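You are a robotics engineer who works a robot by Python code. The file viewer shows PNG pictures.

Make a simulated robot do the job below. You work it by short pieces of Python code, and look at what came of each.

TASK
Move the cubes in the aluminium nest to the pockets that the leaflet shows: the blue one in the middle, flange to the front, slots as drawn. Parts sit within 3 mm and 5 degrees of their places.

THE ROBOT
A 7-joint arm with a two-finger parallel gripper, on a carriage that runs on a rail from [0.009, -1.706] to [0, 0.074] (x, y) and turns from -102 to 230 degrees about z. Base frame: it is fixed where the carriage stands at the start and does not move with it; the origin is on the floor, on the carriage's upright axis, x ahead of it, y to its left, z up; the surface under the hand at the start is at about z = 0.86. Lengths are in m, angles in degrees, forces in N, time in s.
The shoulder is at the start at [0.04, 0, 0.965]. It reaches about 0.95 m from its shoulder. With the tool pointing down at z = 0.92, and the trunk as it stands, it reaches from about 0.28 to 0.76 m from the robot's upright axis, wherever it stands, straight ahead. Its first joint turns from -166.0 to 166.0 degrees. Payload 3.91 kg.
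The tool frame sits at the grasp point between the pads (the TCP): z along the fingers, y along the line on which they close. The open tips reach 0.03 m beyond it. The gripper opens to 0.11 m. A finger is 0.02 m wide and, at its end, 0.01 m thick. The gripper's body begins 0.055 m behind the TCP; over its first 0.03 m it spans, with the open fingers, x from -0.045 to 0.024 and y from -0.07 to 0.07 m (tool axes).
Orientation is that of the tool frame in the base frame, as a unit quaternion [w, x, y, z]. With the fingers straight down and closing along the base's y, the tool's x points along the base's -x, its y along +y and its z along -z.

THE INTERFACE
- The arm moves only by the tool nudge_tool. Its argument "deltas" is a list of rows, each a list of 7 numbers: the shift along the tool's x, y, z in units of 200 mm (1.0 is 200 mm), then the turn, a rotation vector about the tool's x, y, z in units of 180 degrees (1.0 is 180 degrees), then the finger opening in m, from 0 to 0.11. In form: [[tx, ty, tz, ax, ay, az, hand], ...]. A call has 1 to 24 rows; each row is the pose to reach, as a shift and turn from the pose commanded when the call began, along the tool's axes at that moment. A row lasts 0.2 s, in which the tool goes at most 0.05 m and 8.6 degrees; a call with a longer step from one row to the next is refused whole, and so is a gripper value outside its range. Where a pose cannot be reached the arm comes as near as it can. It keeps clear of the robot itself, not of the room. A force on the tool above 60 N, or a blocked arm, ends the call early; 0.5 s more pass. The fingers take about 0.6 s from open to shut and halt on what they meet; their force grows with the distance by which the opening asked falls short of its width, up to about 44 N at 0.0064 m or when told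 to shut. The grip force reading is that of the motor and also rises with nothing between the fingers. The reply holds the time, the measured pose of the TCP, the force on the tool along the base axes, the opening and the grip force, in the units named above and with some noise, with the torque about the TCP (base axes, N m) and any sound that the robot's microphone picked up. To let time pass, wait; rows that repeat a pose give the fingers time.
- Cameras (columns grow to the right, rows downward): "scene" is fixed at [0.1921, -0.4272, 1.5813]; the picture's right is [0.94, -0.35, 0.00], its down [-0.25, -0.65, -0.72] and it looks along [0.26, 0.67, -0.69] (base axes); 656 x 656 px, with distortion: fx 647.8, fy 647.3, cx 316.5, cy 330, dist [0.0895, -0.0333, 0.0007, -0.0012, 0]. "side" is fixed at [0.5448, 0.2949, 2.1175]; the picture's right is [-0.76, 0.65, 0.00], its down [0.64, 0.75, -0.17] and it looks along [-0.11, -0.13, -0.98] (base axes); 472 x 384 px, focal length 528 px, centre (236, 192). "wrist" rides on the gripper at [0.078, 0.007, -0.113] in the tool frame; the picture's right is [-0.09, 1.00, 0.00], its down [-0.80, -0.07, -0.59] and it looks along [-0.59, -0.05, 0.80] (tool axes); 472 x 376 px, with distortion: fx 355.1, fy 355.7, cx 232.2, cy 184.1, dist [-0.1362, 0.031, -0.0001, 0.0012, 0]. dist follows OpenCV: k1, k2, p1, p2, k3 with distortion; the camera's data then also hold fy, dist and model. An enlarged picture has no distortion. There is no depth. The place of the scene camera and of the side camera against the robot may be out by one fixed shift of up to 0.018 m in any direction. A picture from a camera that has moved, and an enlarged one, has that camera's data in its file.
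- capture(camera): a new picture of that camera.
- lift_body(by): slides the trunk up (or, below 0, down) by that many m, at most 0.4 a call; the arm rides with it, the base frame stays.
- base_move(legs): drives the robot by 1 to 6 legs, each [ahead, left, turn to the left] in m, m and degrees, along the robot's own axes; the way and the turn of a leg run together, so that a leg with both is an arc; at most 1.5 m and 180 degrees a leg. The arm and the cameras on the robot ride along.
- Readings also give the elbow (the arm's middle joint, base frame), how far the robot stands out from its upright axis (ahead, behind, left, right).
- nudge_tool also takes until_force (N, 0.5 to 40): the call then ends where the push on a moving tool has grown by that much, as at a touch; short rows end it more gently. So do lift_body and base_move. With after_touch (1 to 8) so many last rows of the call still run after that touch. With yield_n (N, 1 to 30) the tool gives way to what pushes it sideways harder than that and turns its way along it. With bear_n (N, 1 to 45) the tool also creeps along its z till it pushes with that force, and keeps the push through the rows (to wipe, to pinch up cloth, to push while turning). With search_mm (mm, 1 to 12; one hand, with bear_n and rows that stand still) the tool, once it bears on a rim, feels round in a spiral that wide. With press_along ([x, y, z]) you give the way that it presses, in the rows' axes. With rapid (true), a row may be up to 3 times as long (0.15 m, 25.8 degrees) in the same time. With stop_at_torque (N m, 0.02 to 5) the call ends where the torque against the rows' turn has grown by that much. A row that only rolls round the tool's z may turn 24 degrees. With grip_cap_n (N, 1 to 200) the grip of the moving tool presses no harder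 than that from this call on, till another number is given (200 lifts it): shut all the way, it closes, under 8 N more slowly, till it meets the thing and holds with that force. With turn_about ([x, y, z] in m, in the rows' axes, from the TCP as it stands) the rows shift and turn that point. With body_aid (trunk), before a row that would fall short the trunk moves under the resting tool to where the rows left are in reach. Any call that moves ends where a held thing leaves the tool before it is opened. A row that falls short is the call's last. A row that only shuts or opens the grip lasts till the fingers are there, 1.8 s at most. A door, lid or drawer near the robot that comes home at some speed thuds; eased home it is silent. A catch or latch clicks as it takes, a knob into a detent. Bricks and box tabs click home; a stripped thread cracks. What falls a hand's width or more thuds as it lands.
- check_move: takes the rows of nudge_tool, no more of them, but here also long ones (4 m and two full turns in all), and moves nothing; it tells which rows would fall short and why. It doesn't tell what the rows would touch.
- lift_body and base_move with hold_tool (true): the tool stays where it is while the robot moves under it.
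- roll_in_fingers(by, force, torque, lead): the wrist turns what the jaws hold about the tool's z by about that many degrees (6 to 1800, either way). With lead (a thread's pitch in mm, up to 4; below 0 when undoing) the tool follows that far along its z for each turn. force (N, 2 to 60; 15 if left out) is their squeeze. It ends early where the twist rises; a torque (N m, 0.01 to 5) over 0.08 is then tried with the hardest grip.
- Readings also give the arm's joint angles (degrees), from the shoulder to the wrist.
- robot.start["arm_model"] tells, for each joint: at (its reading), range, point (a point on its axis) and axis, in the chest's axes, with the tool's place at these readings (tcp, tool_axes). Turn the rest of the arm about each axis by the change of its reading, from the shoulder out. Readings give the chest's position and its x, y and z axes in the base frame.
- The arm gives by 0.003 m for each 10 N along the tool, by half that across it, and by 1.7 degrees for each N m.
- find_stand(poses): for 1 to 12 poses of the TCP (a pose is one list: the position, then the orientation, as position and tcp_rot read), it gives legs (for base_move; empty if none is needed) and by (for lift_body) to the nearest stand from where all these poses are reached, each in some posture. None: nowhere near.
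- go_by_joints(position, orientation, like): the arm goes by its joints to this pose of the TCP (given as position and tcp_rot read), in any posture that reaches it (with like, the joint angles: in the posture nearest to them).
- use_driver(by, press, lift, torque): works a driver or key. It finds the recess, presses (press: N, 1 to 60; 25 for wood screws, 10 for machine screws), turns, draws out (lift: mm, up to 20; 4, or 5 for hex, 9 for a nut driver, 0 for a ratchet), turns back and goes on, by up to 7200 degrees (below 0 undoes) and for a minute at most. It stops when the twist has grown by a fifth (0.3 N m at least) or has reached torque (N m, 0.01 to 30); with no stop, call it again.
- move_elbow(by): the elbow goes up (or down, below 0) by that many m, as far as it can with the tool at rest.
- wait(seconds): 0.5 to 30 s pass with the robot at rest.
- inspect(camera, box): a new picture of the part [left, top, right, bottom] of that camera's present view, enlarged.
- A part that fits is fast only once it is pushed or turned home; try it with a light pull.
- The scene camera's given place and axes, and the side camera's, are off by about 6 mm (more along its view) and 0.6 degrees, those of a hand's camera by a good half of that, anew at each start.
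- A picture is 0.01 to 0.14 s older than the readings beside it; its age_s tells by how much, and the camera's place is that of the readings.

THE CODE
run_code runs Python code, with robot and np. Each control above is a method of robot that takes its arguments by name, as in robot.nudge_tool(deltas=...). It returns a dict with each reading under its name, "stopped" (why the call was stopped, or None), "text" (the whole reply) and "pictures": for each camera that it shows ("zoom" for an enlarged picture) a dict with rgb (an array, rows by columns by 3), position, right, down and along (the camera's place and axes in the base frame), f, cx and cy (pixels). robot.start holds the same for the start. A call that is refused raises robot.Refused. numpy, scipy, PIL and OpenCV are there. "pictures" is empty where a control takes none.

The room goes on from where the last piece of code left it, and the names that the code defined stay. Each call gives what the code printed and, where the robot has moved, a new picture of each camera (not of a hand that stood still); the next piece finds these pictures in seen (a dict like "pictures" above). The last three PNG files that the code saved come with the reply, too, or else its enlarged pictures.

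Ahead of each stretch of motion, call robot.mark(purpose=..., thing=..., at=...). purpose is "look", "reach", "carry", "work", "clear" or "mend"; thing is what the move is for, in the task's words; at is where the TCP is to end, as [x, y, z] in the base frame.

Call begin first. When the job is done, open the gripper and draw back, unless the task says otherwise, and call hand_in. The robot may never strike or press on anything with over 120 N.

Request:
begin()

```text
The code runs in /workdir/runs/start0.
time: 0.0
position: [0.4364, 0.1146, 1.1158]
tcp_rot: [0.0, 0.0, 1.0, 0.001]
contact_force: [0.0, 0.3, -0.8]
torque: [-0.01, 0.0, -0.02]
gripper_width: 0.11
finger_force: 0.2
joint angles: [-8.3, 2.2, 8.1, 97.4, -0.3, 80.4, 16.5]
elbow: [0.0908, 0.0127, 1.3407]
trunk travel left (down, up): [-0.41, 0.18]
robot x, y, heading: [-0.0005, -0.0011, 0.0]
stands out: [0.485, 0.209, 0.285, 1.917]
chest position: [0.0003, -0.0006, 0.9643]
chest axes: [[1.0, 0.0, 0.0], [0.0, 1.0, 0.0], [0.0, 0.0, 1.0]]
at 0 s; pictures: scene, wrist, side
```

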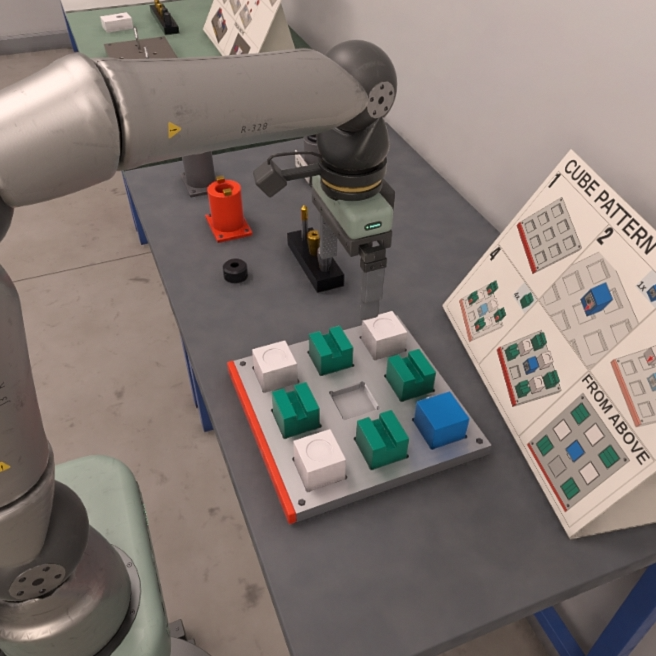

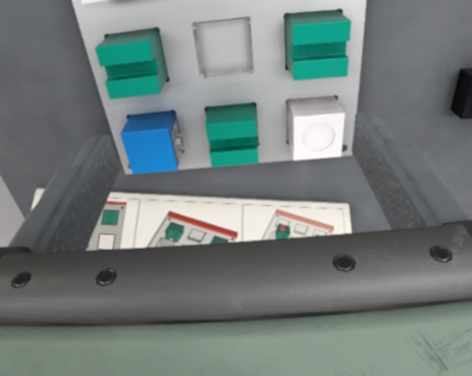

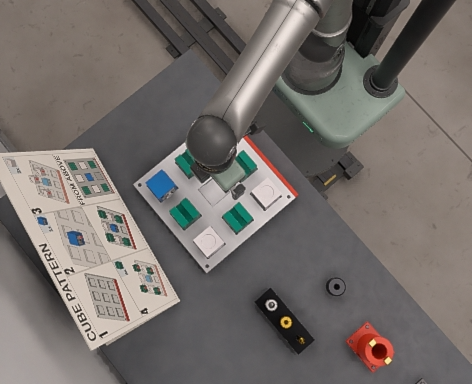

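```python
from PIL import Image
print(robot.start.keys())
for k,p in robot.start['pictures'].items():
    print(k,{a:(b if a!='rgb' else b.shape) for a,b in p.items()})
r=robot.inspect(camera='scene',box=[436,140,656,360]); z1=r['pictures']['zoom']; print(z1['rgb'].shape)
r=robot.inspect(camera='scene',box=[436,320,656,540]); z2=r['pictures']['zoom']
r=robot.inspect(camera='side',box=[0,140,200,360]); z3=r['pictures']['zoom']
print(r['text'])
```

```text
dict_keys(['stopped', 'text', 'time', 'position', 'tcp_rot', 'contact_force', 'torque', 'gripper_width', 'finger_force', 'joint angles', 'elbow', 'trunk travel left (down, up)', 'robot x, y, heading', 'stands out', 'chest position', 'chest axes', 'pictures', 'arm_model'])
scene {'position': array([ 0.1921, -0.4272,  1.5813]), 'right': array([ 0.9351, -0.3545,  0.    ]), 'down': array([-0.2459, -0.6487, -0.7203]), 'along': array([ 0.2553,  0.6735, -0.6937]), 'f': 647.8, 'cx': 316.5, 'cy': 330.0, 'fy': 647.3, 'dist': array([ 0.0895, -0.0333,  0.0007, -0.0012,  0.    ]), 'model': 'radial', 'age_s': 0.032, 'rgb': (656, 656, 3)}
wrist {'position': array([0.3582, 0.1211, 1.2272]), 'right': array([ 0.087 ,  0.9962, -0.0013]), 'down': array([ 0.8009, -0.0692,  0.5948]), 'along': array([ 0.5924, -0.0528, -0.8039]), 'f': 355.1, 'cx': 232.2, 'cy': 184.1, 'fy': 355.7, 'dist': array([-1.362e-01,  3.100e-02, -1.000e-04,  1.200e-03,  0.000e+00]), 'model': 'radial', 'age_s': 0.024, 'rgb': (376, 472, 3)}
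side {'position': array([0.5448, 0.2949, 2.1175]), 'right': array([-0.7638,  0.6454,  0.    ]), 'down': array([ 0.6357,  0.7524, -0.1728]), 'along': array([-0.1115, -0.132 , -0.985 ]), 'f': 527.5, 'cx': 236.0, 'cy': 192.0, 'age_s': 0.025, 'rgb': (384, 472, 3)}
(656, 656, 3)
1.75 times; it has an f, cx and cy of its own
at 0 s; pictures: 002_zoom.png, 003_zoom.png, 004_zoom.png
```

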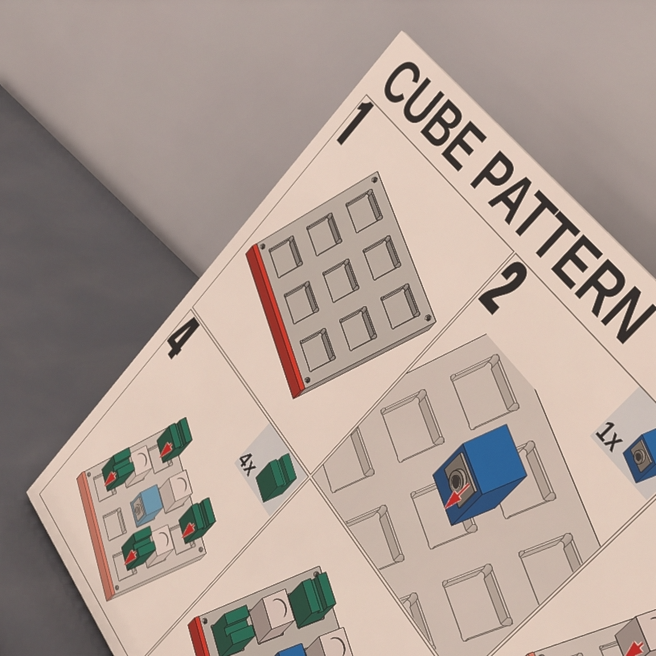

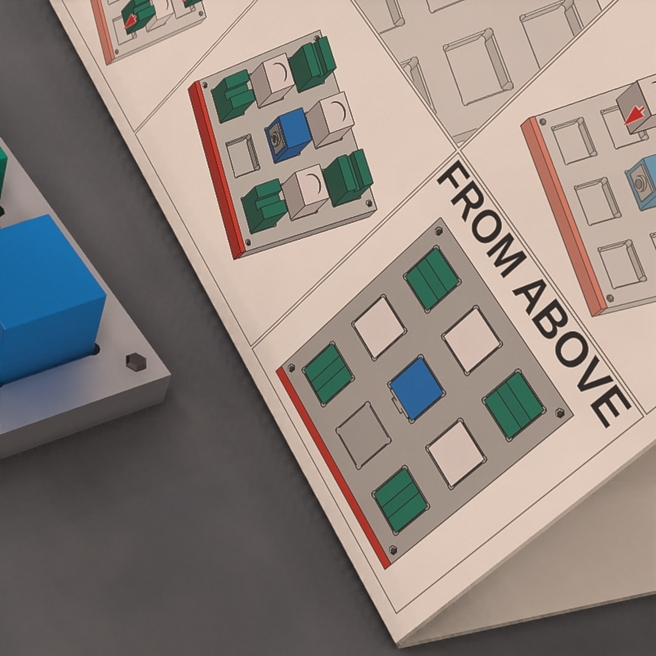

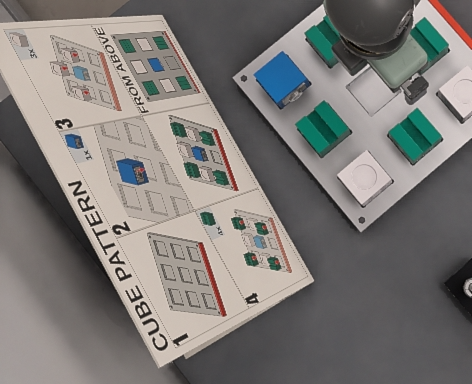

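```python
r=robot.inspect(camera='scene',box=[520,388,640,508]); z1=r['pictures']['zoom']
r=robot.inspect(camera='scene',box=[480,315,590,425]); z2=r['pictures']['zoom']
r=robot.inspect(camera='scene',box=[220,275,500,555]); zs=r['pictures']['zoom']
print({a:(b if a!='rgb' else b.shape) for a,b in zs.items()})
```

```text
{'position': array([ 0.1921, -0.4272,  1.5813]), 'right': array([ 0.9351, -0.3545,  0.    ]), 'down': array([-0.2459, -0.6487, -0.7203]), 'along': array([ 0.2553,  0.6735, -0.6937]), 'f': 1525.7, 'cx': 226.4, 'cy': 130.4, 'age_s': 0.032, 'rgb': (656, 656, 3)}
at 0 s; pictures: 005_zoom.png, 006_zoom.png, 007_zoom.png
```

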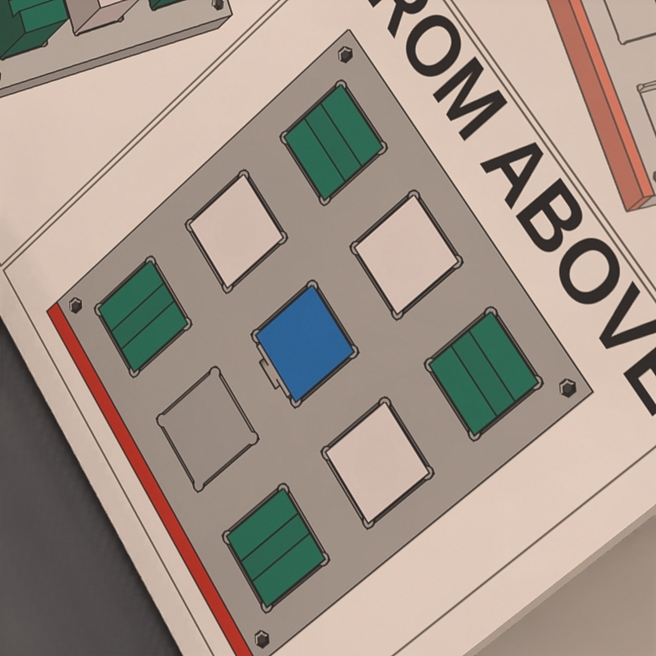

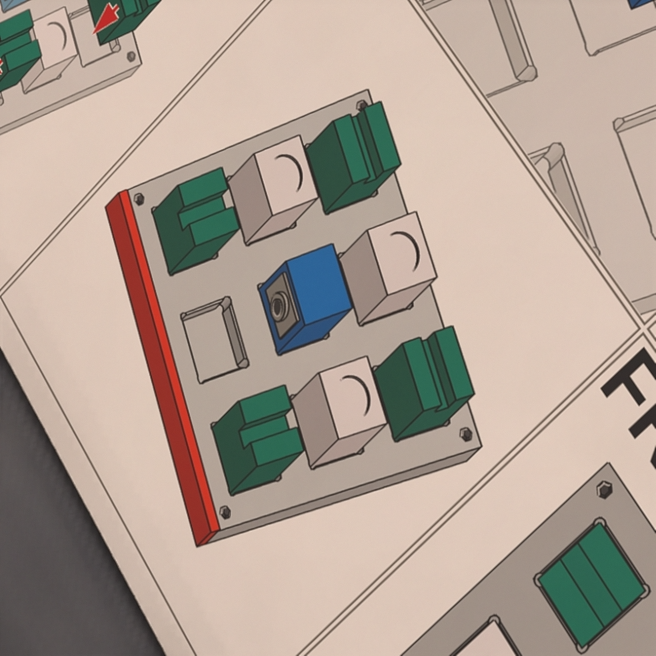

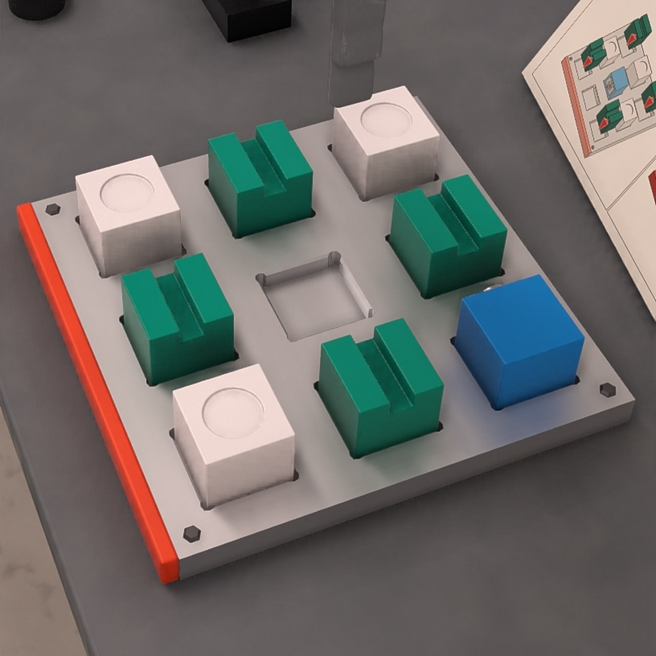

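```python
r=robot.inspect(camera='side',box=[125,120,310,280]); zside=r['pictures']['zoom']
r=robot.inspect(camera='wrist',box=[60,0,290,184]); zw1=r['pictures']['zoom']
r=robot.inspect(camera='wrist',box=[170,0,400,184]); zw2=r['pictures']['zoom']
def up(p,name,s=2,box=None):
    im=Image.fromarray(p['rgb'])
    if box: im=im.crop(box)
    im.resize((int(im.width*s),int(im.height*s)),Image.BICUBIC).save(name)
up(zside,'a.png');up(zw1,'b.png');up(zw2,'c.png')
for z in (zside,zw1,zw2): print({a:(b if a!='rgb' else b.shape) for a,b in z.items()})
print(robot.start['arm_model'])
```

```text
{'position': array([0.5448, 0.2949, 2.1175]), 'right': array([-0.7638,  0.6454,  0.    ]), 'down': array([ 0.6357,  0.7524, -0.1728]), 'along': array([-0.1115, -0.132 , -0.985 ]), 'f': 1266.0, 'cx': 280.4, 'cy': 172.8, 'age_s': 0.025, 'rgb': (384, 472, 3)}
{'position': array([0.3582, 0.1211, 1.2272]), 'right': array([ 0.087 ,  0.9962, -0.0013]), 'down': array([ 0.8009, -0.0692,  0.5948]), 'along': array([ 0.5924, -0.0528, -0.8039]), 'f': 676.7, 'cx': 355.3, 'cy': 376.4, 'age_s': 0.024, 'rgb': (376, 472, 3)}
{'position': array([0.3582, 0.1211, 1.2272]), 'right': array([ 0.087 ,  0.9962, -0.0013]), 'down': array([ 0.8009, -0.0692,  0.5948]), 'along': array([ 0.5924, -0.0528, -0.8039]), 'f': 680.1, 'cx': 126.4, 'cy': 376.4, 'age_s': 0.024, 'rgb': (376, 472, 3)}
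{'at': [-8.35, 2.17, 8.12, 97.41, -0.31, 80.44, 16.52], 'range': [[-164.0, 164.0], [-84.0, 118.0], [-147.0, 147.0], [2.0, 147.0], [-164.0, 164.0], [-115.0, 115.0], [-172.0, 172.0]], 'point': [[0.04, 0.0, -0.16], [0.04, 0.0, 0.0], [0.0443, 0.0006, 0.1139], [0.0904, 0.0128, 0.3783], [0.2054, 0.0467, 0.3965], [0.4369, 0.1153, 0.3558], [0.4369, 0.1153, 0.2858]], 'axis': [[0.0, 0.0, -1.0], [-0.1452, 0.9894, 0.0], [0.0374, 0.0055, 0.9993], [-0.2835, 0.959, 0.0053], [0.9454, 0.2804, -0.1659], [-0.2843, 0.9587, 0.0], [0.0001, 0.0, -1.0]], 'slides': [False, False, False, False, False, False, False], 'tcp': [0.4369, 0.1153, 0.1508], 'tool_axes': [[-1.0, 0.0, -0.0001], [0.0, 1.0, 0.0], [0.0001, 0.0, -1.0]]}
at 0 s; pictures: a.png, b.png, c.png
```

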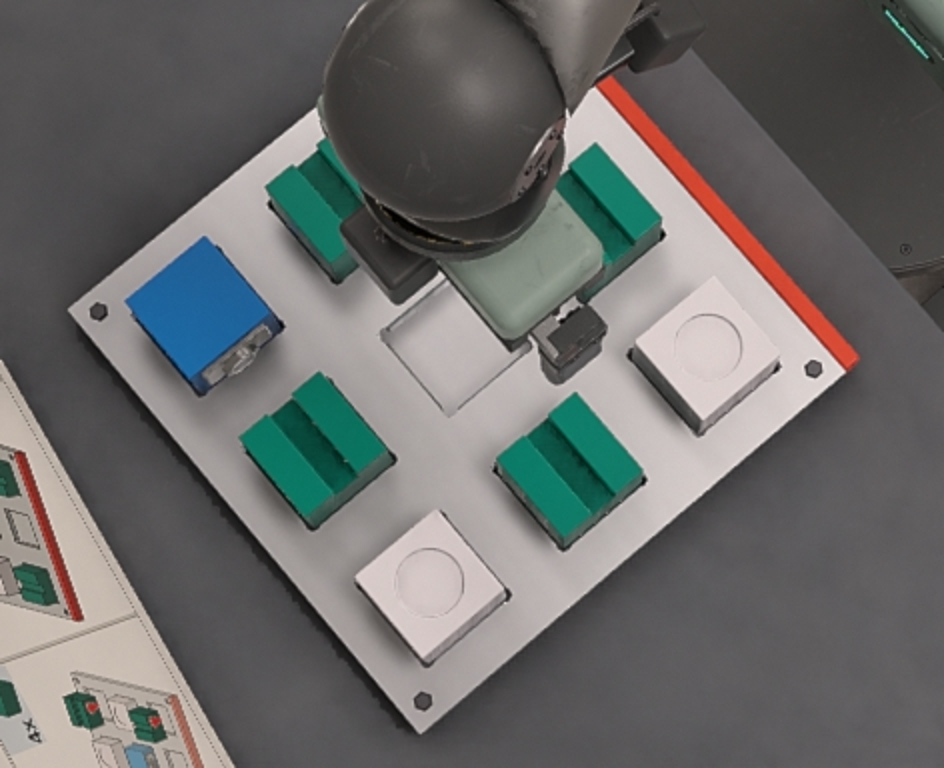

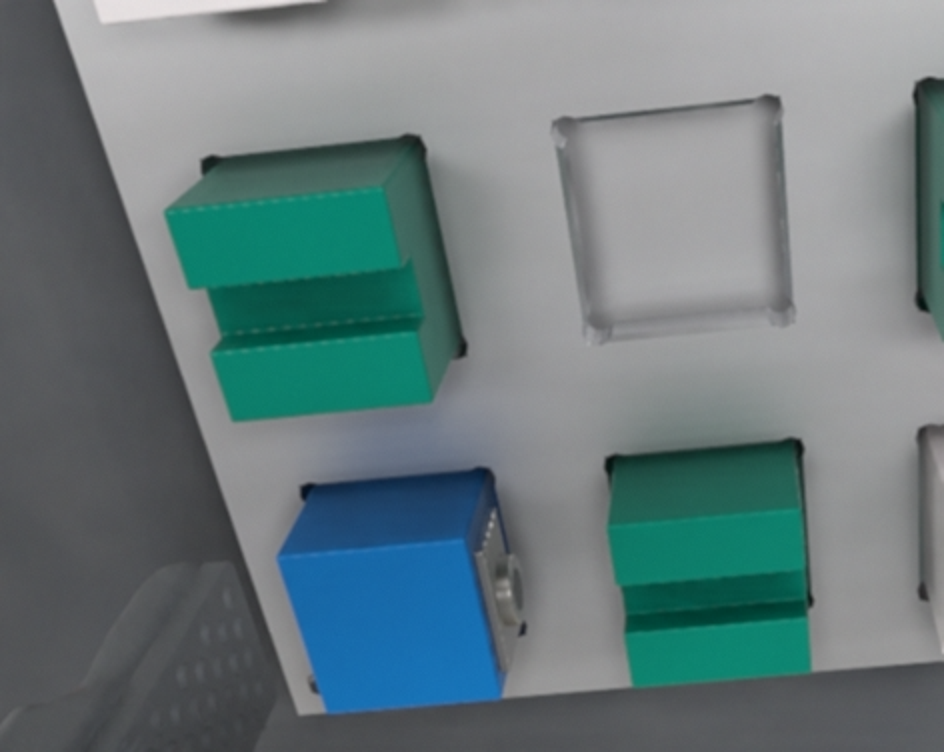

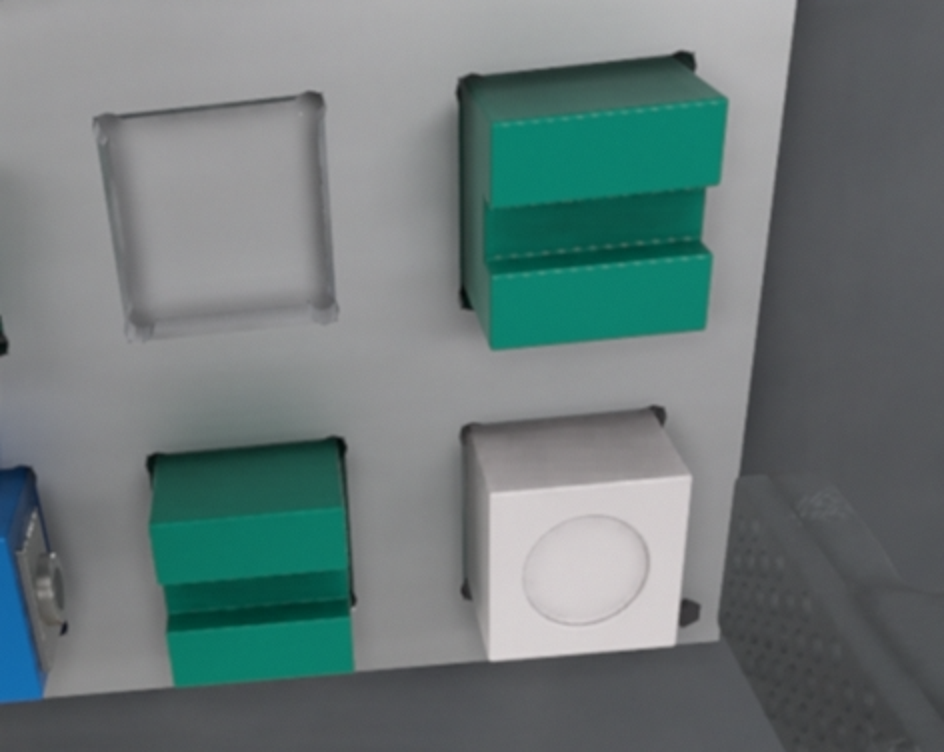

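```python
from scipy.optimize import least_squares
from scipy.spatial.transform import Rotation as Rot
def camR(p): 
    M=np.array([p['right'],p['down'],p['along']]); U,_,V=np.linalg.svd(M); return U@V
def proj(p,X,d=None):
    R=camR(p); c=np.array(p['position'],float)
    if d is not None:
        c=c+R.T@d[:3]; R=Rot.from_rotvec(d[3:6]).as_matrix()@R
    Y=(np.atleast_2d(X)-c)@R.T
    x=Y[:,0]/Y[:,2]; y=Y[:,1]/Y[:,2]
    if 'dist' in p:
        k1,k2,p1,p2,k3=p['dist']; r2=x*x+y*y; q=1+k1*r2+k2*r2**2+k3*r2**3
        x,y=x*q+2*p1*x*y+p2*(r2+2*x*x), y*q+p1*(r2+2*y*y)+2*p2*x*y
    return np.stack([p['f']*x+p['cx'],p.get('fy',p['f'])*y+p['cy']],1)
obs=[]
oS=[(-1,1),(1,1),(1,-1),(-1,-1)]
for ij,pts in {(-1,1):[(75,173),(152,155),(180,208),(101,228)],(0,1):[(208,137),(282,120),(313,171),(237,189)],(1,1):[(334,103),(404,86),(440,136),(367,154)],(-1,0):[(121,273),(202,253),(234,314),(150,336)],(1,0):[(393,193),(468,174),(508,230),(431,250)],(-1,-1):[(172,388),(259,364),(296,434),(205,460)],(0,-1):[(320,341),(403,318),(444,385),(359,409)],(1,-1):[(459,296),(539,274),(585,337),(503,361)]}.items():
    for s,q in zip(oS,pts): obs.append((0,zs,ij,s,np.array(q,float)))
oW=[(-1,-1),(-1,1),(1,1),(1,-1)]
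for z,dd in ((zw1,{(0,-1):[(166,210),(384,186),(431,402),(233,421)],(1,-1):[(278,556),(466,540),(501,699),(326,713)],(1,0):[(609,525),(803,507),(810,672),(634,687)]}),(zw2,{(0,1):[(492,123),(727,97),(705,329),(492,350)],(1,1):[(489,492),(691,475),(674,645),(489,660)]})):
    for ij,pts in dd.items():
        for s,q in zip(oW,pts): obs.append((1,z,ij,s,np.array(q,float)/2))
for ij,pts in {(1,-1):[(205,236),(270,313),(191,381),(125,302)],(1,0):[(319,372),(386,449),(307,518),(240,438)],(1,1):[(437,509),(505,591),(424,662),(356,581)],(0,1):[(575,392),(643,472),(563,542),(495,461)],(-1,1):[(713,277),(781,356),(702,424),(634,344)]}.items():
    for s,q in zip(oW,pts): obs.append((2,zside,ij,s,np.array(q,float)/2))
def model(m,ij,s):
    x,y,z,th,pu,pv,a=m
    u=ij[0]*pu+s[0]*a/2; v=ij[1]*pv+s[1]*a/2
    return np.array([x+np.cos(th)*u-np.sin(th)*v,y+np.sin(th)*u+np.cos(th)*v,z])
def res(q):
    m=q[:7]; D=q[7:].reshape(3,6); out=[]
    for c,p,ij,s,px in obs: out+=list((proj(p,model(m,ij,s),D[c])[0]-px)/0.8)
    for c,(st,sr) in enumerate(((.011,.6),(.003,.3),(.011,.6))):
        out+=list(D[c,:3]/st)+list(D[c,3:]/np.radians(sr))
    return np.array(out)
q0=np.r_[.48,.1,.92,0,.09,.09,.05,np.zeros(18)]
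S=least_squares(res,q0,x_scale=.01)
np.set_printoptions(precision=4,suppress=True,linewidth=150)
print(S.x[:7],np.degrees(S.x[3])); print(S.x[7:].reshape(3,6)); print(np.sqrt(np.mean(S.fun**2)))
print(np.sqrt(np.diag(np.linalg.inv(S.jac.T@S.jac)))[:7])
```

```text
[0.4517 0.1059 0.9112 0.0103 0.0871 0.0874 0.05  ] 0.5901605668112311
[[ 0.0003  0.0109 -0.0017 -0.0094 -0.0008  0.0002]
 [ 0.0005  0.0005 -0.0006 -0.0063 -0.0016 -0.0034]
 [ 0.0002  0.003   0.0034  0.0096 -0.001   0.0078]]
1.0560296278743515
[0.0032 0.0031 0.005  0.0043 0.0009 0.0009 0.0005]
at 0 s; pictures: none, as the robot has not moved
```

```python
Q=S.x.copy(); D=Q[7:].reshape(3,6)
r=robot.inspect(camera='scene',box=[300,350,410,460]); zp=r['pictures']['zoom']
r=robot.inspect(camera='scene',box=[395,370,505,480]); zb=r['pictures']['zoom']
r=robot.inspect(camera='scene',box=[250,140,430,320]); zg=r['pictures']['zoom']
up(zp,'a.png',1.5);up(zb,'b.png',1.5);up(zg,'c.png',1.5)
```

```text
at 0 s; pictures: a.png, b.png, c.png
```

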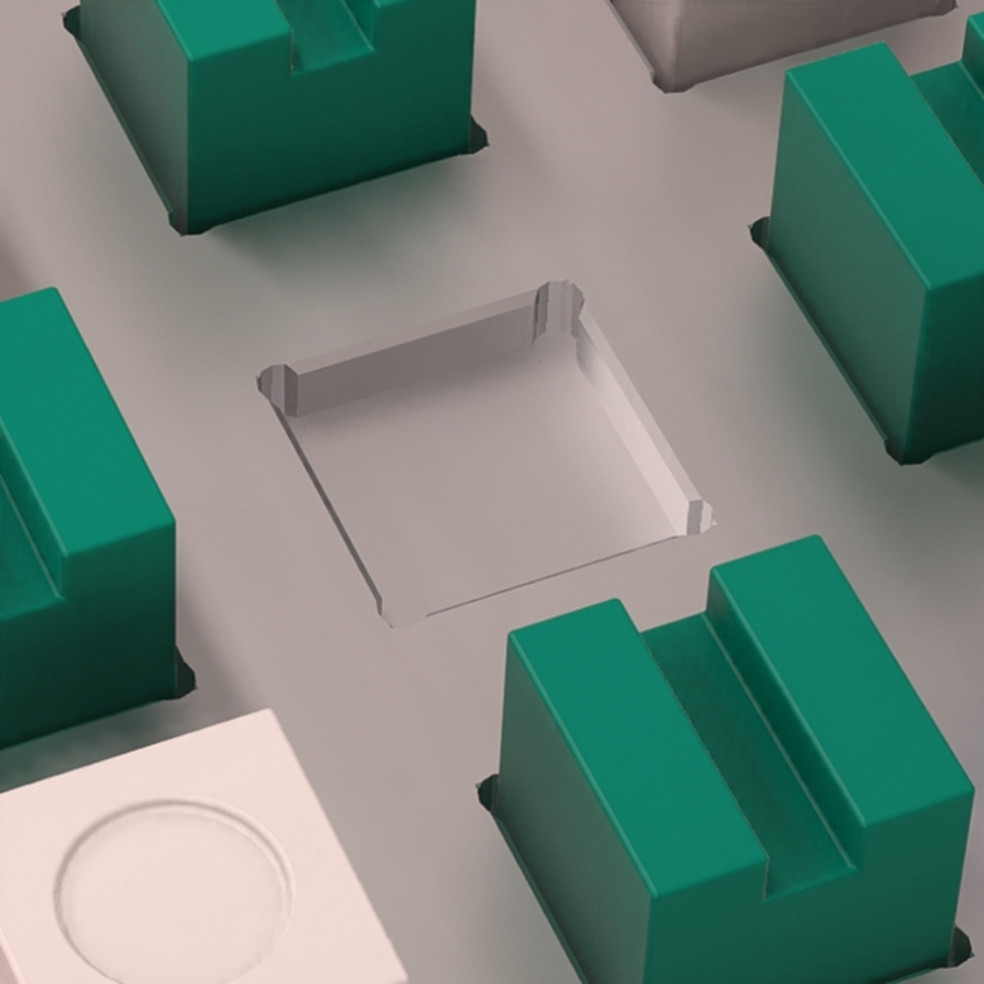

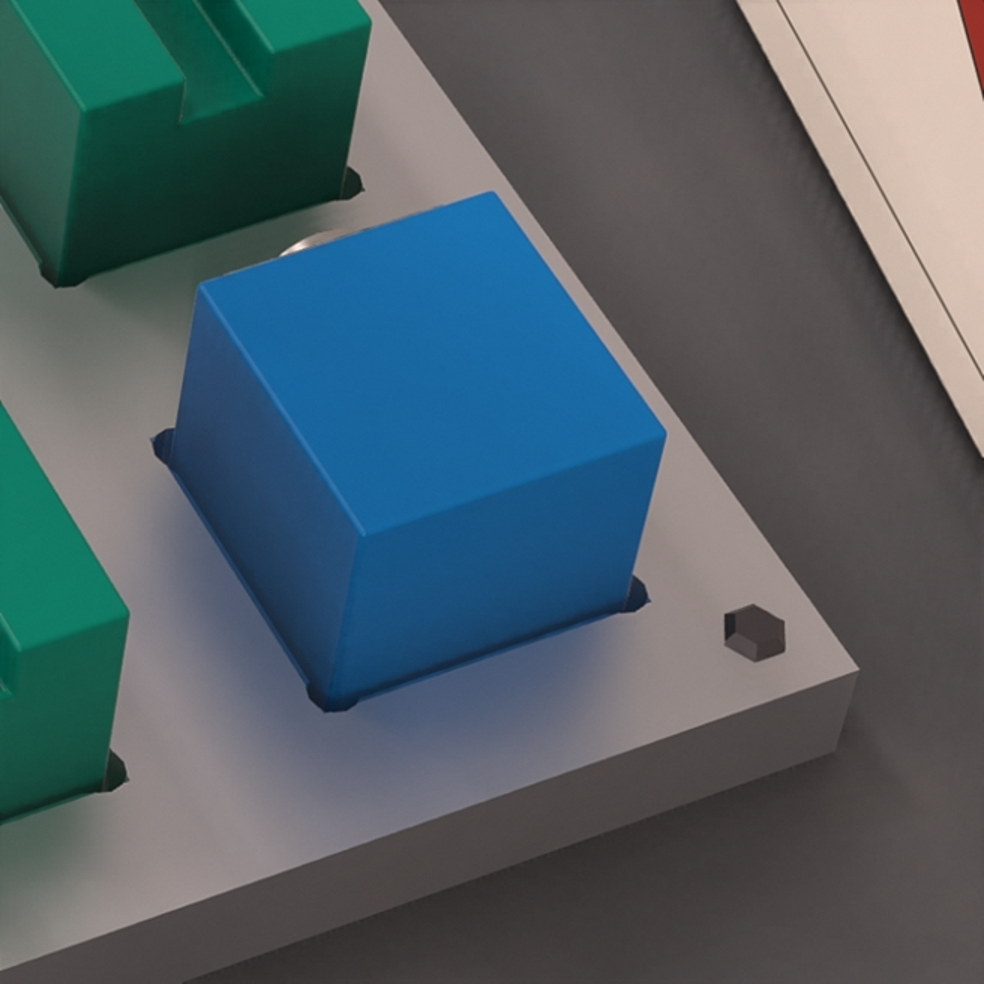

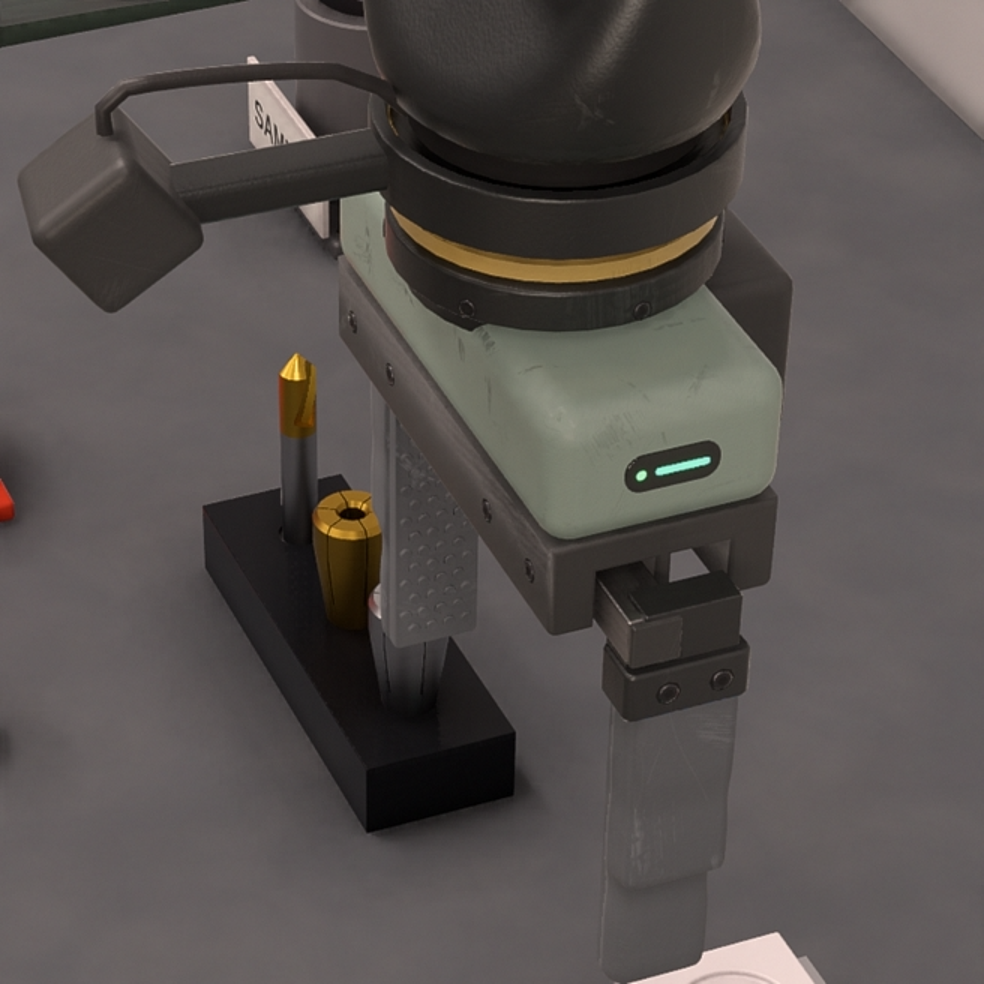

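```python
def ray(p,px,d=None):
    R=camR(p); c=np.array(p['position'],float)
    if d is not None:
        c=c+R.T@d[:3]; R=Rot.from_rotvec(d[3:6]).as_matrix()@R
    if 'dist' in p:
        import cv2
        K=np.array([[p['f'],0,p['cx']],[0,p['fy'],p['cy']],[0,0,1]])
        x,y=cv2.undistortPoints(np.array([[px]],float),K,np.array(p['dist']))[0,0]
    else: x,y=(px[0]-p['cx'])/p['f'],(px[1]-p['cy'])/p['f']
    v=R.T@np.array([x,y,1]); return c,v/np.linalg.norm(v)
def onz(p,px,z,d=None):
    c,v=ray(p,px,d); return c+v*(z-c[2])/v[2]
def tri(*rs):
    A=np.zeros((3,3));b=np.zeros(3)
    for c,v in rs:
        P=np.eye(3)-np.outer(v,v);A+=P;b+=P@c
    return np.linalg.solve(A,b)
sc=robot.start['pictures']['scene']; sd=robot.start['pictures']['side']; wr=robot.start['pictures']['wrist']
print('plate BR',tri(ray(zb,np.array([859,670])/1.5,D[0]),ray(zside,np.array([68,310])/2,D[2]),ray(zw1,np.array([299,715])/2,D[1])))
print('screw BR',tri(ray(zb,np.array([755,632])/1.5,D[0]),ray(zside,np.array([98,311])/2,D[2])))
print('screw FL',tri(ray(zs,[53,209],D[0]),ray(zside,np.array([814,369])/2,D[2])))
for z in (.871,.873):
  print(z)
  for px in [(297,362),(538,288),(585,303),(703,500),(670,538),(428,616),(380,596),(277,412)]:
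    print(onz(zp,np.array(px)/1.5,z,D[0])-np.r_[Q[:2],0])
print('leaflet bottom L',tri(ray(sc,[443,305],D[0]),ray(sd,[180,300],D[2])))
print('leaflet bottom R',tri(ray(sc,[571,537],D[0]),ray(sd,[93,149],D[2])))
print('leaflet top L',tri(ray(sc,[571,150],D[0]),ray(sd,[92,349],D[2])))
for px in [(200,286),(494,191),(666,434),(362,537)]: print(onz(zb,np.array(px)/1.5,Q[2],D[0]))
```

```text
plate BR [ 0.59   -0.03    0.8729]
screw BR [ 0.5786 -0.0196  0.8746]
screw FL [0.324  0.2299 0.8728]
0.871
[-0.0201  0.0278  0.871 ]
[0.0225 0.0287 0.871 ]
[0.0283 0.023  0.871 ]
[ 0.0288 -0.0215  0.871 ]
[ 0.0208 -0.0267  0.871 ]
[-0.0206 -0.0276  0.871 ]
[-0.026  -0.0213  0.871 ]
[-0.0271  0.0191  0.871 ]
0.873
[-0.0208  0.0262  0.873 ]
[0.0217 0.0271 0.873 ]
[0.0275 0.0214 0.873 ]
[ 0.028 -0.023  0.873]
[ 0.02   -0.0282  0.873 ]
[-0.0213 -0.0291  0.873 ]
[-0.0267 -0.0228  0.873 ]
[-0.0277  0.0175  0.873 ]
leaflet bottom L [0.675  0.2514 0.8622]
leaflet bottom R [ 0.6129 -0.1675  0.8581]
leaflet top L [0.824  0.2275 1.124 ]
[0.5146 0.0431 0.9112]
[0.5647 0.0441 0.9112]
[ 0.5649 -0.0059  0.9112]
[ 0.5147 -0.0069  0.9112]
at 0 s; pictures: none, as the robot has not moved
```

```python
R0=np.diag([-1.,1,-1])
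def Ry(yaw): return Rot.from_euler('z',yaw,degrees=True).as_matrix()@R0
def quatR(q): return Rot.from_quat([q[1],q[2],q[3],q[0]]).as_matrix()
def yaw_of(r):
    return np.degrees(Rot.from_matrix(quatR(r['tcp_rot'])@R0.T).as_euler('zyx'))
cmd={'p':np.array(robot.start['position'],float),'R':quatR(robot.start['tcp_rot']),'yaw':yaw_of(robot.start)[0],'w':0.11}
print(cmd)
def rows_of(poses):
    out=[]
    for p,yaw,w in poses:
        d=cmd['R'].T@(np.array(p)-cmd['p'])/0.2
        rv=Rot.from_matrix(cmd['R'].T@Ry(yaw)).as_rotvec()/np.pi
        out.append([float(a) for a in (*d,*rv,w)])
    return out
def show(r,tag=''):
    print(tag,'t',r['time'],'p',np.array(r['position']),'ypr',yaw_of(r).round(2),'F',r['contact_force'],'T',r['torque'],'w',r['gripper_width'],'gf',r['finger_force'],'stop',r['stopped'])
    for l in r['text'].split('\n'):
        if 'sound' in l or 'heard' in l: print('   ',l)
log=[]
def go(poses,tag='',**kw):
    r=robot.nudge_tool(deltas=rows_of(poses),**kw)
    p,yaw,w=poses[-1]
    if r['stopped']: cmd.update(p=np.array(r['position'],float),R=quatR(r['tcp_rot']),yaw=yaw_of(r)[0],w=w)
    else: cmd.update(p=np.array(p,float),R=Ry(yaw),yaw=yaw,w=w)
    show(r,tag); log.append((tag,dict(cmd),r)); return r
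def ss(t): t=np.clip(t,0,1); return t*t*(3-2*t)
def pocket(ij,z=None):
    p=model(Q[:7],ij,(0,0))
    if z is not None: p[2]=z
    return p
OPEN=0.074
tgt=pocket((1,-1),0.962); yaw1=np.degrees(Q[3])-90
N=17; p0=cmd['p'].copy(); y0=cmd['yaw']
poses=[]
for k in range(1,N+1):
    t=k/N; p=p0+(tgt-p0)*np.array([ss(t/0.9),ss(t/0.9),ss(t)])
    poses.append((p,y0+(yaw1-y0)*ss(t),0.11+(OPEN-0.11)*min(1,k/9)))
print(robot.check_move(deltas=rows_of(poses))['text'])
robot.mark(purpose='reach',thing='blue cube',at=[float(a) for a in pocket((1,-1))])
r=go(poses,'hover blue'); print(r['text']); print(tgt)
```

```text
{'p': array([0.4364, 0.1146, 1.1158]), 'R': array([[-1.   ,  0.   ,  0.   ],
       [ 0.   ,  1.   ,  0.002],
       [ 0.   ,  0.002, -1.   ]]), 'yaw': np.float64(0.0), 'w': 0.11}
every row is in reach
hover blue t 3.9 p [0.5393 0.0196 0.9622] ypr [-89.35   0.16  -0.16] F [0.5, -0.3, -0.3] T [0.0, -0.01, -0.02] w 0.074 gf 0.0 stop None
time: 3.9
position: [0.5393, 0.0196, 0.9622]
tcp_rot: [0.0, 0.703, 0.711, -0.002]
contact_force: [0.5, -0.3, -0.3]
torque: [0.0, -0.01, -0.02]
gripper_width: 0.074
finger_force: 0.0
joint angles: [-7.3, 20.3, -6.2, 98.6, 2.2, 61.3, 89.9]
elbow: [0.2048, 0.0167, 1.3075]
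joints allow a turn about the tool's z of: [90.0, -310.0]
trunk travel left (down, up): [-0.41, 0.18]
robot x, y, heading: [-0.0005, -0.0011, 0.0]
stands out: [0.596, 0.209, 0.285, 1.917]
chest position: [0.0003, -0.0006, 0.9643]
chest axes: [[1.0, 0.0, 0.0], [0.0, 1.0, 0.0], [0.0, 0.0, 1.0]]
[0.5397 0.0194 0.962 ]
at 4 s; pictures: scene, wrist, side
```

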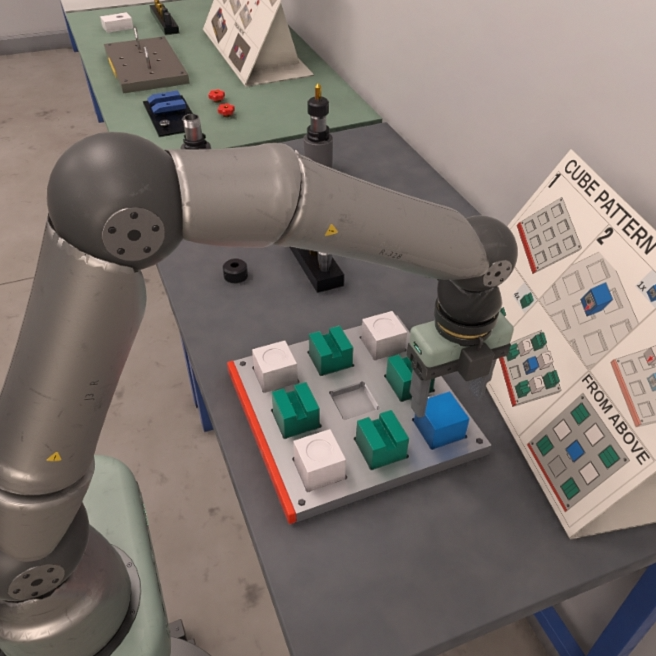

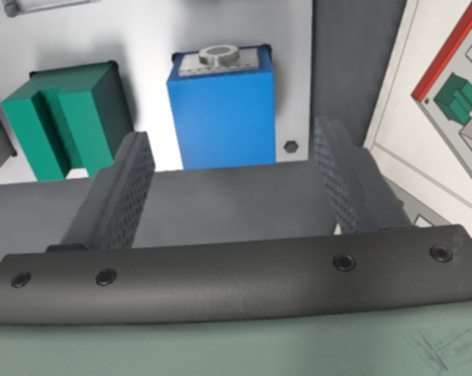

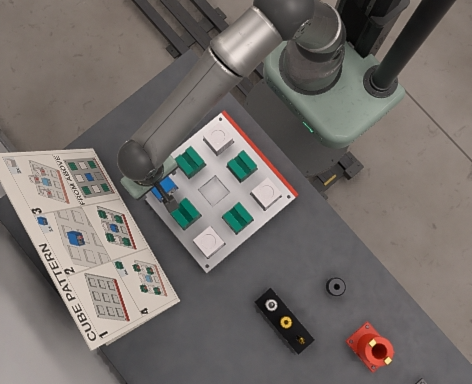

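```python
r1=r; w1=seen['wrist']
zw3=robot.inspect(camera='wrist',box=[120,20,350,204])['pictures']['zoom']
zw4=robot.inspect(camera='wrist',box=[0,20,230,204])['pictures']['zoom']
zs2=robot.inspect(camera='scene',box=[395,345,505,455])['pictures']['zoom']
up(zw3,'a.png');up(zw4,'b.png');up(zs2,'c.png',1.5)
print(w1['position'],zw3['position'],zw4['position'],zw3['right'],zw4['right'])
```

```text
[0.5451 0.0985 1.074 ] [0.5451 0.0985 1.074 ] [0.5451 0.0985 1.074 ] [ 0.997  -0.0784 -0.0007] [ 0.997  -0.0784 -0.0007]
at 4 s; pictures: a.png, b.png, c.png
```

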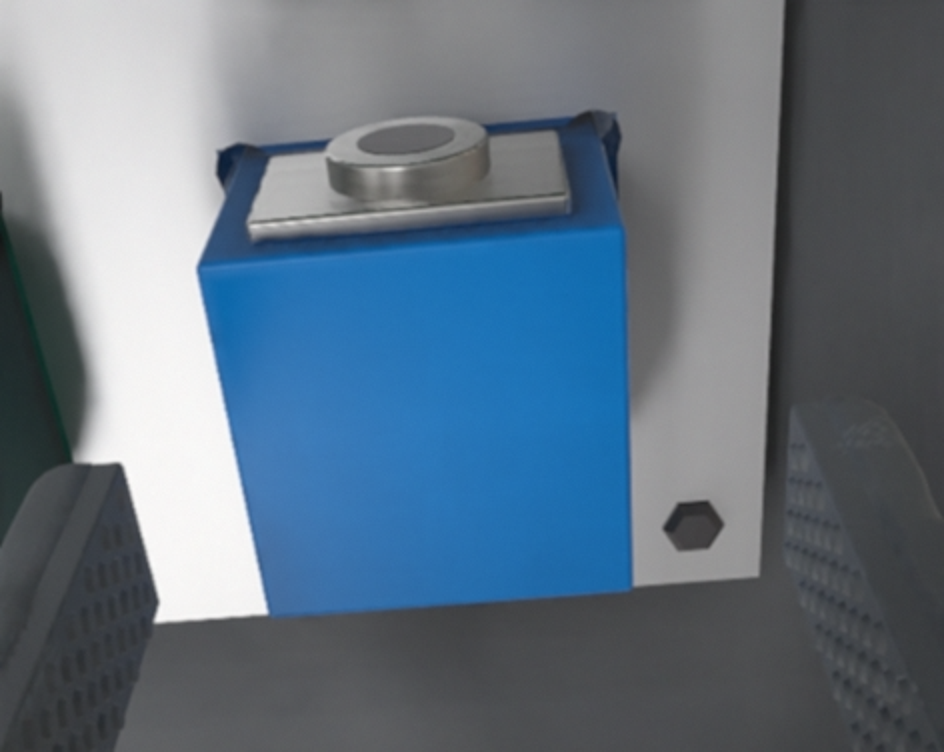

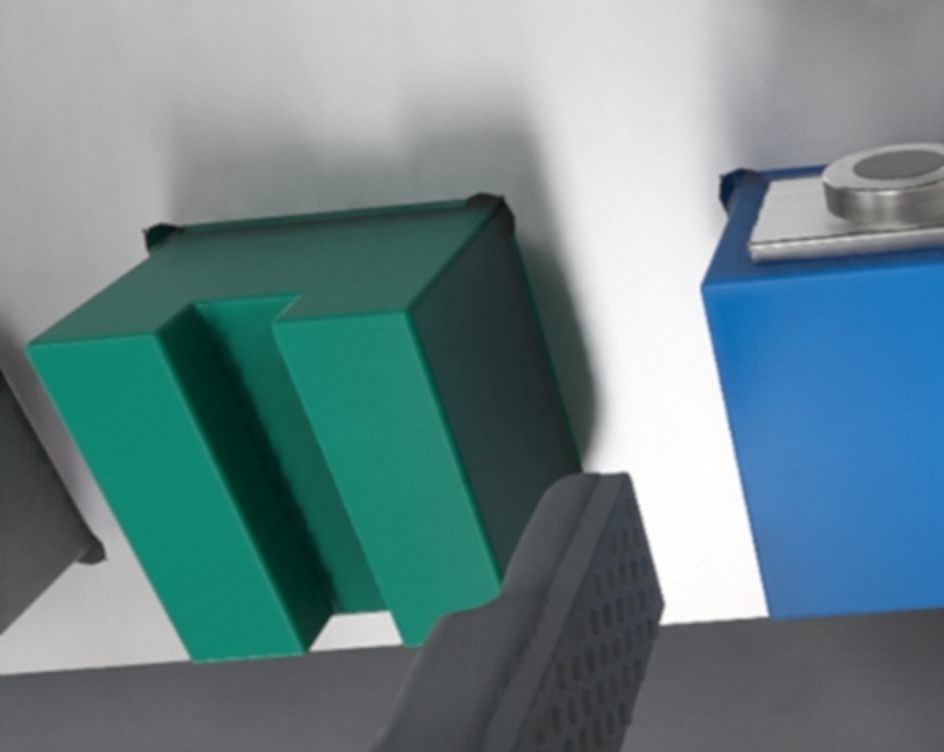

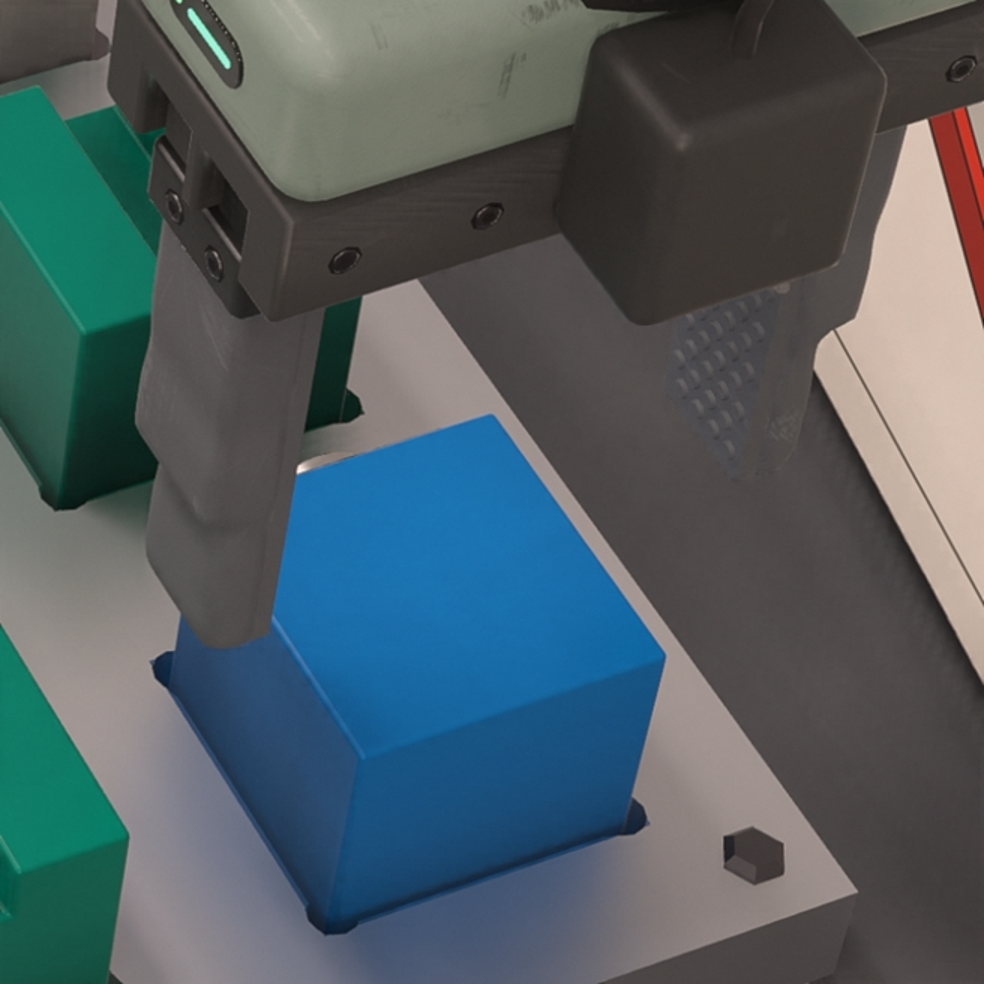

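```python
obs2=[(c,p,ij,s,px,(0 if c==1 else None)) for c,p,ij,s,px in obs]
for s,q in zip(oS,[(198,266),(623,227),(633,591),(271,617)]): obs2.append((1,zw3,(1,-1),s,np.array(q)/2,1))
for s,q in zip([(-1,1),(1,1),(-1,-1)],[(26,345),(409,311),(192,662)]): obs2.append((1,zw4,(0,-1),s,np.array(q)/2,1))
for s,q in zip(oS,[(200,286),(494,191),(666,434),(362,537)]): obs2.append((0,zb,(1,-1),s,np.array(q)/1.5,None))
IJ=[(i,j) for i in(-1,0,1) for j in(-1,0,1)]
def toolpt(r,x): return np.array(r['position'])+quatR(r['tcp_rot'])@np.array(x)
fing=[((1,-1),(121,463)),((-1,-1),(159,602)),((1,1),(791,406)),((-1,1),(785,562))]
def res2(q,usef=True):
    m=q[:7]; D=q[7:25].reshape(3,6); V=q[25:37].reshape(2,6); O=q[37:55].reshape(9,2); F=q[55:58]; out=[]
    for c,p,ij,s,px,v in obs2:
        X=model(m,ij,s)+np.r_[O[IJ.index(ij)],0]
        out+=list((proj(p,X,D[c]+(V[v] if v is not None else 0))[0]-px)/0.8)
    for c,(st,sr) in enumerate(((.011,.6),(.003,.35),(.011,.6))):
        out+=list(D[c,:3]/st)+list(D[c,3:]/np.radians(sr))
    out+=list((V[:,:3]/.0003).ravel())+list((V[:,3:]/np.radians(.08)).ravel())+list(O.ravel()/.0004)
    out+=[(m[4]-m[5])/.0001]+list(F/np.array([.001,.0005,.001]))
    if usef:
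        for s,px in fing:
            X=toolpt(r1,[s[0]*(.01+F[0]),s[1]*(.037+F[1]),.03+F[2]])
            out+=list((proj(zw3,X,D[1])[0]-np.array(px)/2)/1.5)
    return np.array(out)
for usef in (False,True):
    S2=least_squares(res2,np.r_[Q,np.zeros(33)],x_scale=.01,args=(usef,))
    print(S2.x[:7],np.degrees(S2.x[3])); print(S2.x[7:25].reshape(3,6)); print(np.sqrt(np.mean(S2.fun**2)),S2.x[55:58])
    print('sd',np.sqrt(np.diag(np.linalg.inv(S2.jac.T@S2.jac)))[:7])
    print('blue',model(S2.x[:7],(1,-1),(0,0)),S2.x[37:55].reshape(9,2)[IJ.index((1,-1))])
print(S2.x[37:55].reshape(9,2))
```

```text
[0.4487 0.1051 0.9184 0.0091 0.0857 0.0858 0.0491] 0.5223709184417615
[[-0.0038  0.009   0.0093 -0.0103 -0.0035  0.0033]
 [ 0.0002  0.0007 -0.0023 -0.0071  0.0005 -0.0026]
 [ 0.0002  0.002   0.0179  0.0073 -0.0017  0.0086]]
0.9771314530758496 [0. 0. 0.]
sd [0.0007 0.0007 0.0031 0.0047 0.0004 0.0004 0.0002]
blue [0.5352 0.0201 0.9184] [0.0001 0.    ]
[0.4487 0.1051 0.9153 0.012  0.0858 0.0858 0.0492] 0.685881750546785
[[-0.0023  0.011   0.0104 -0.01   -0.0015  0.0053]
 [ 0.0005 -0.0013 -0.0001 -0.0069 -0.0002  0.0003]
 [ 0.0004  0.0022  0.0198  0.0075 -0.0017  0.0115]]
0.9755138853489219 [-0.0002  0.0004 -0.0004]
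sd [0.0005 0.0006 0.0014 0.0035 0.0003 0.0003 0.0002]
blue [0.5355 0.0203 0.9153] [0.0001 0.    ]
[[ 0.0002 -0.0004]
 [ 0.0001 -0.0005]
 [-0.     -0.0002]
 [ 0.0001  0.0001]
 [-0.      0.    ]
 [-0.      0.0002]
 [ 0.0001  0.    ]
 [-0.0001  0.0005]
 [-0.0003  0.0002]]
at 4 s; pictures: none, as the robot has not moved
```

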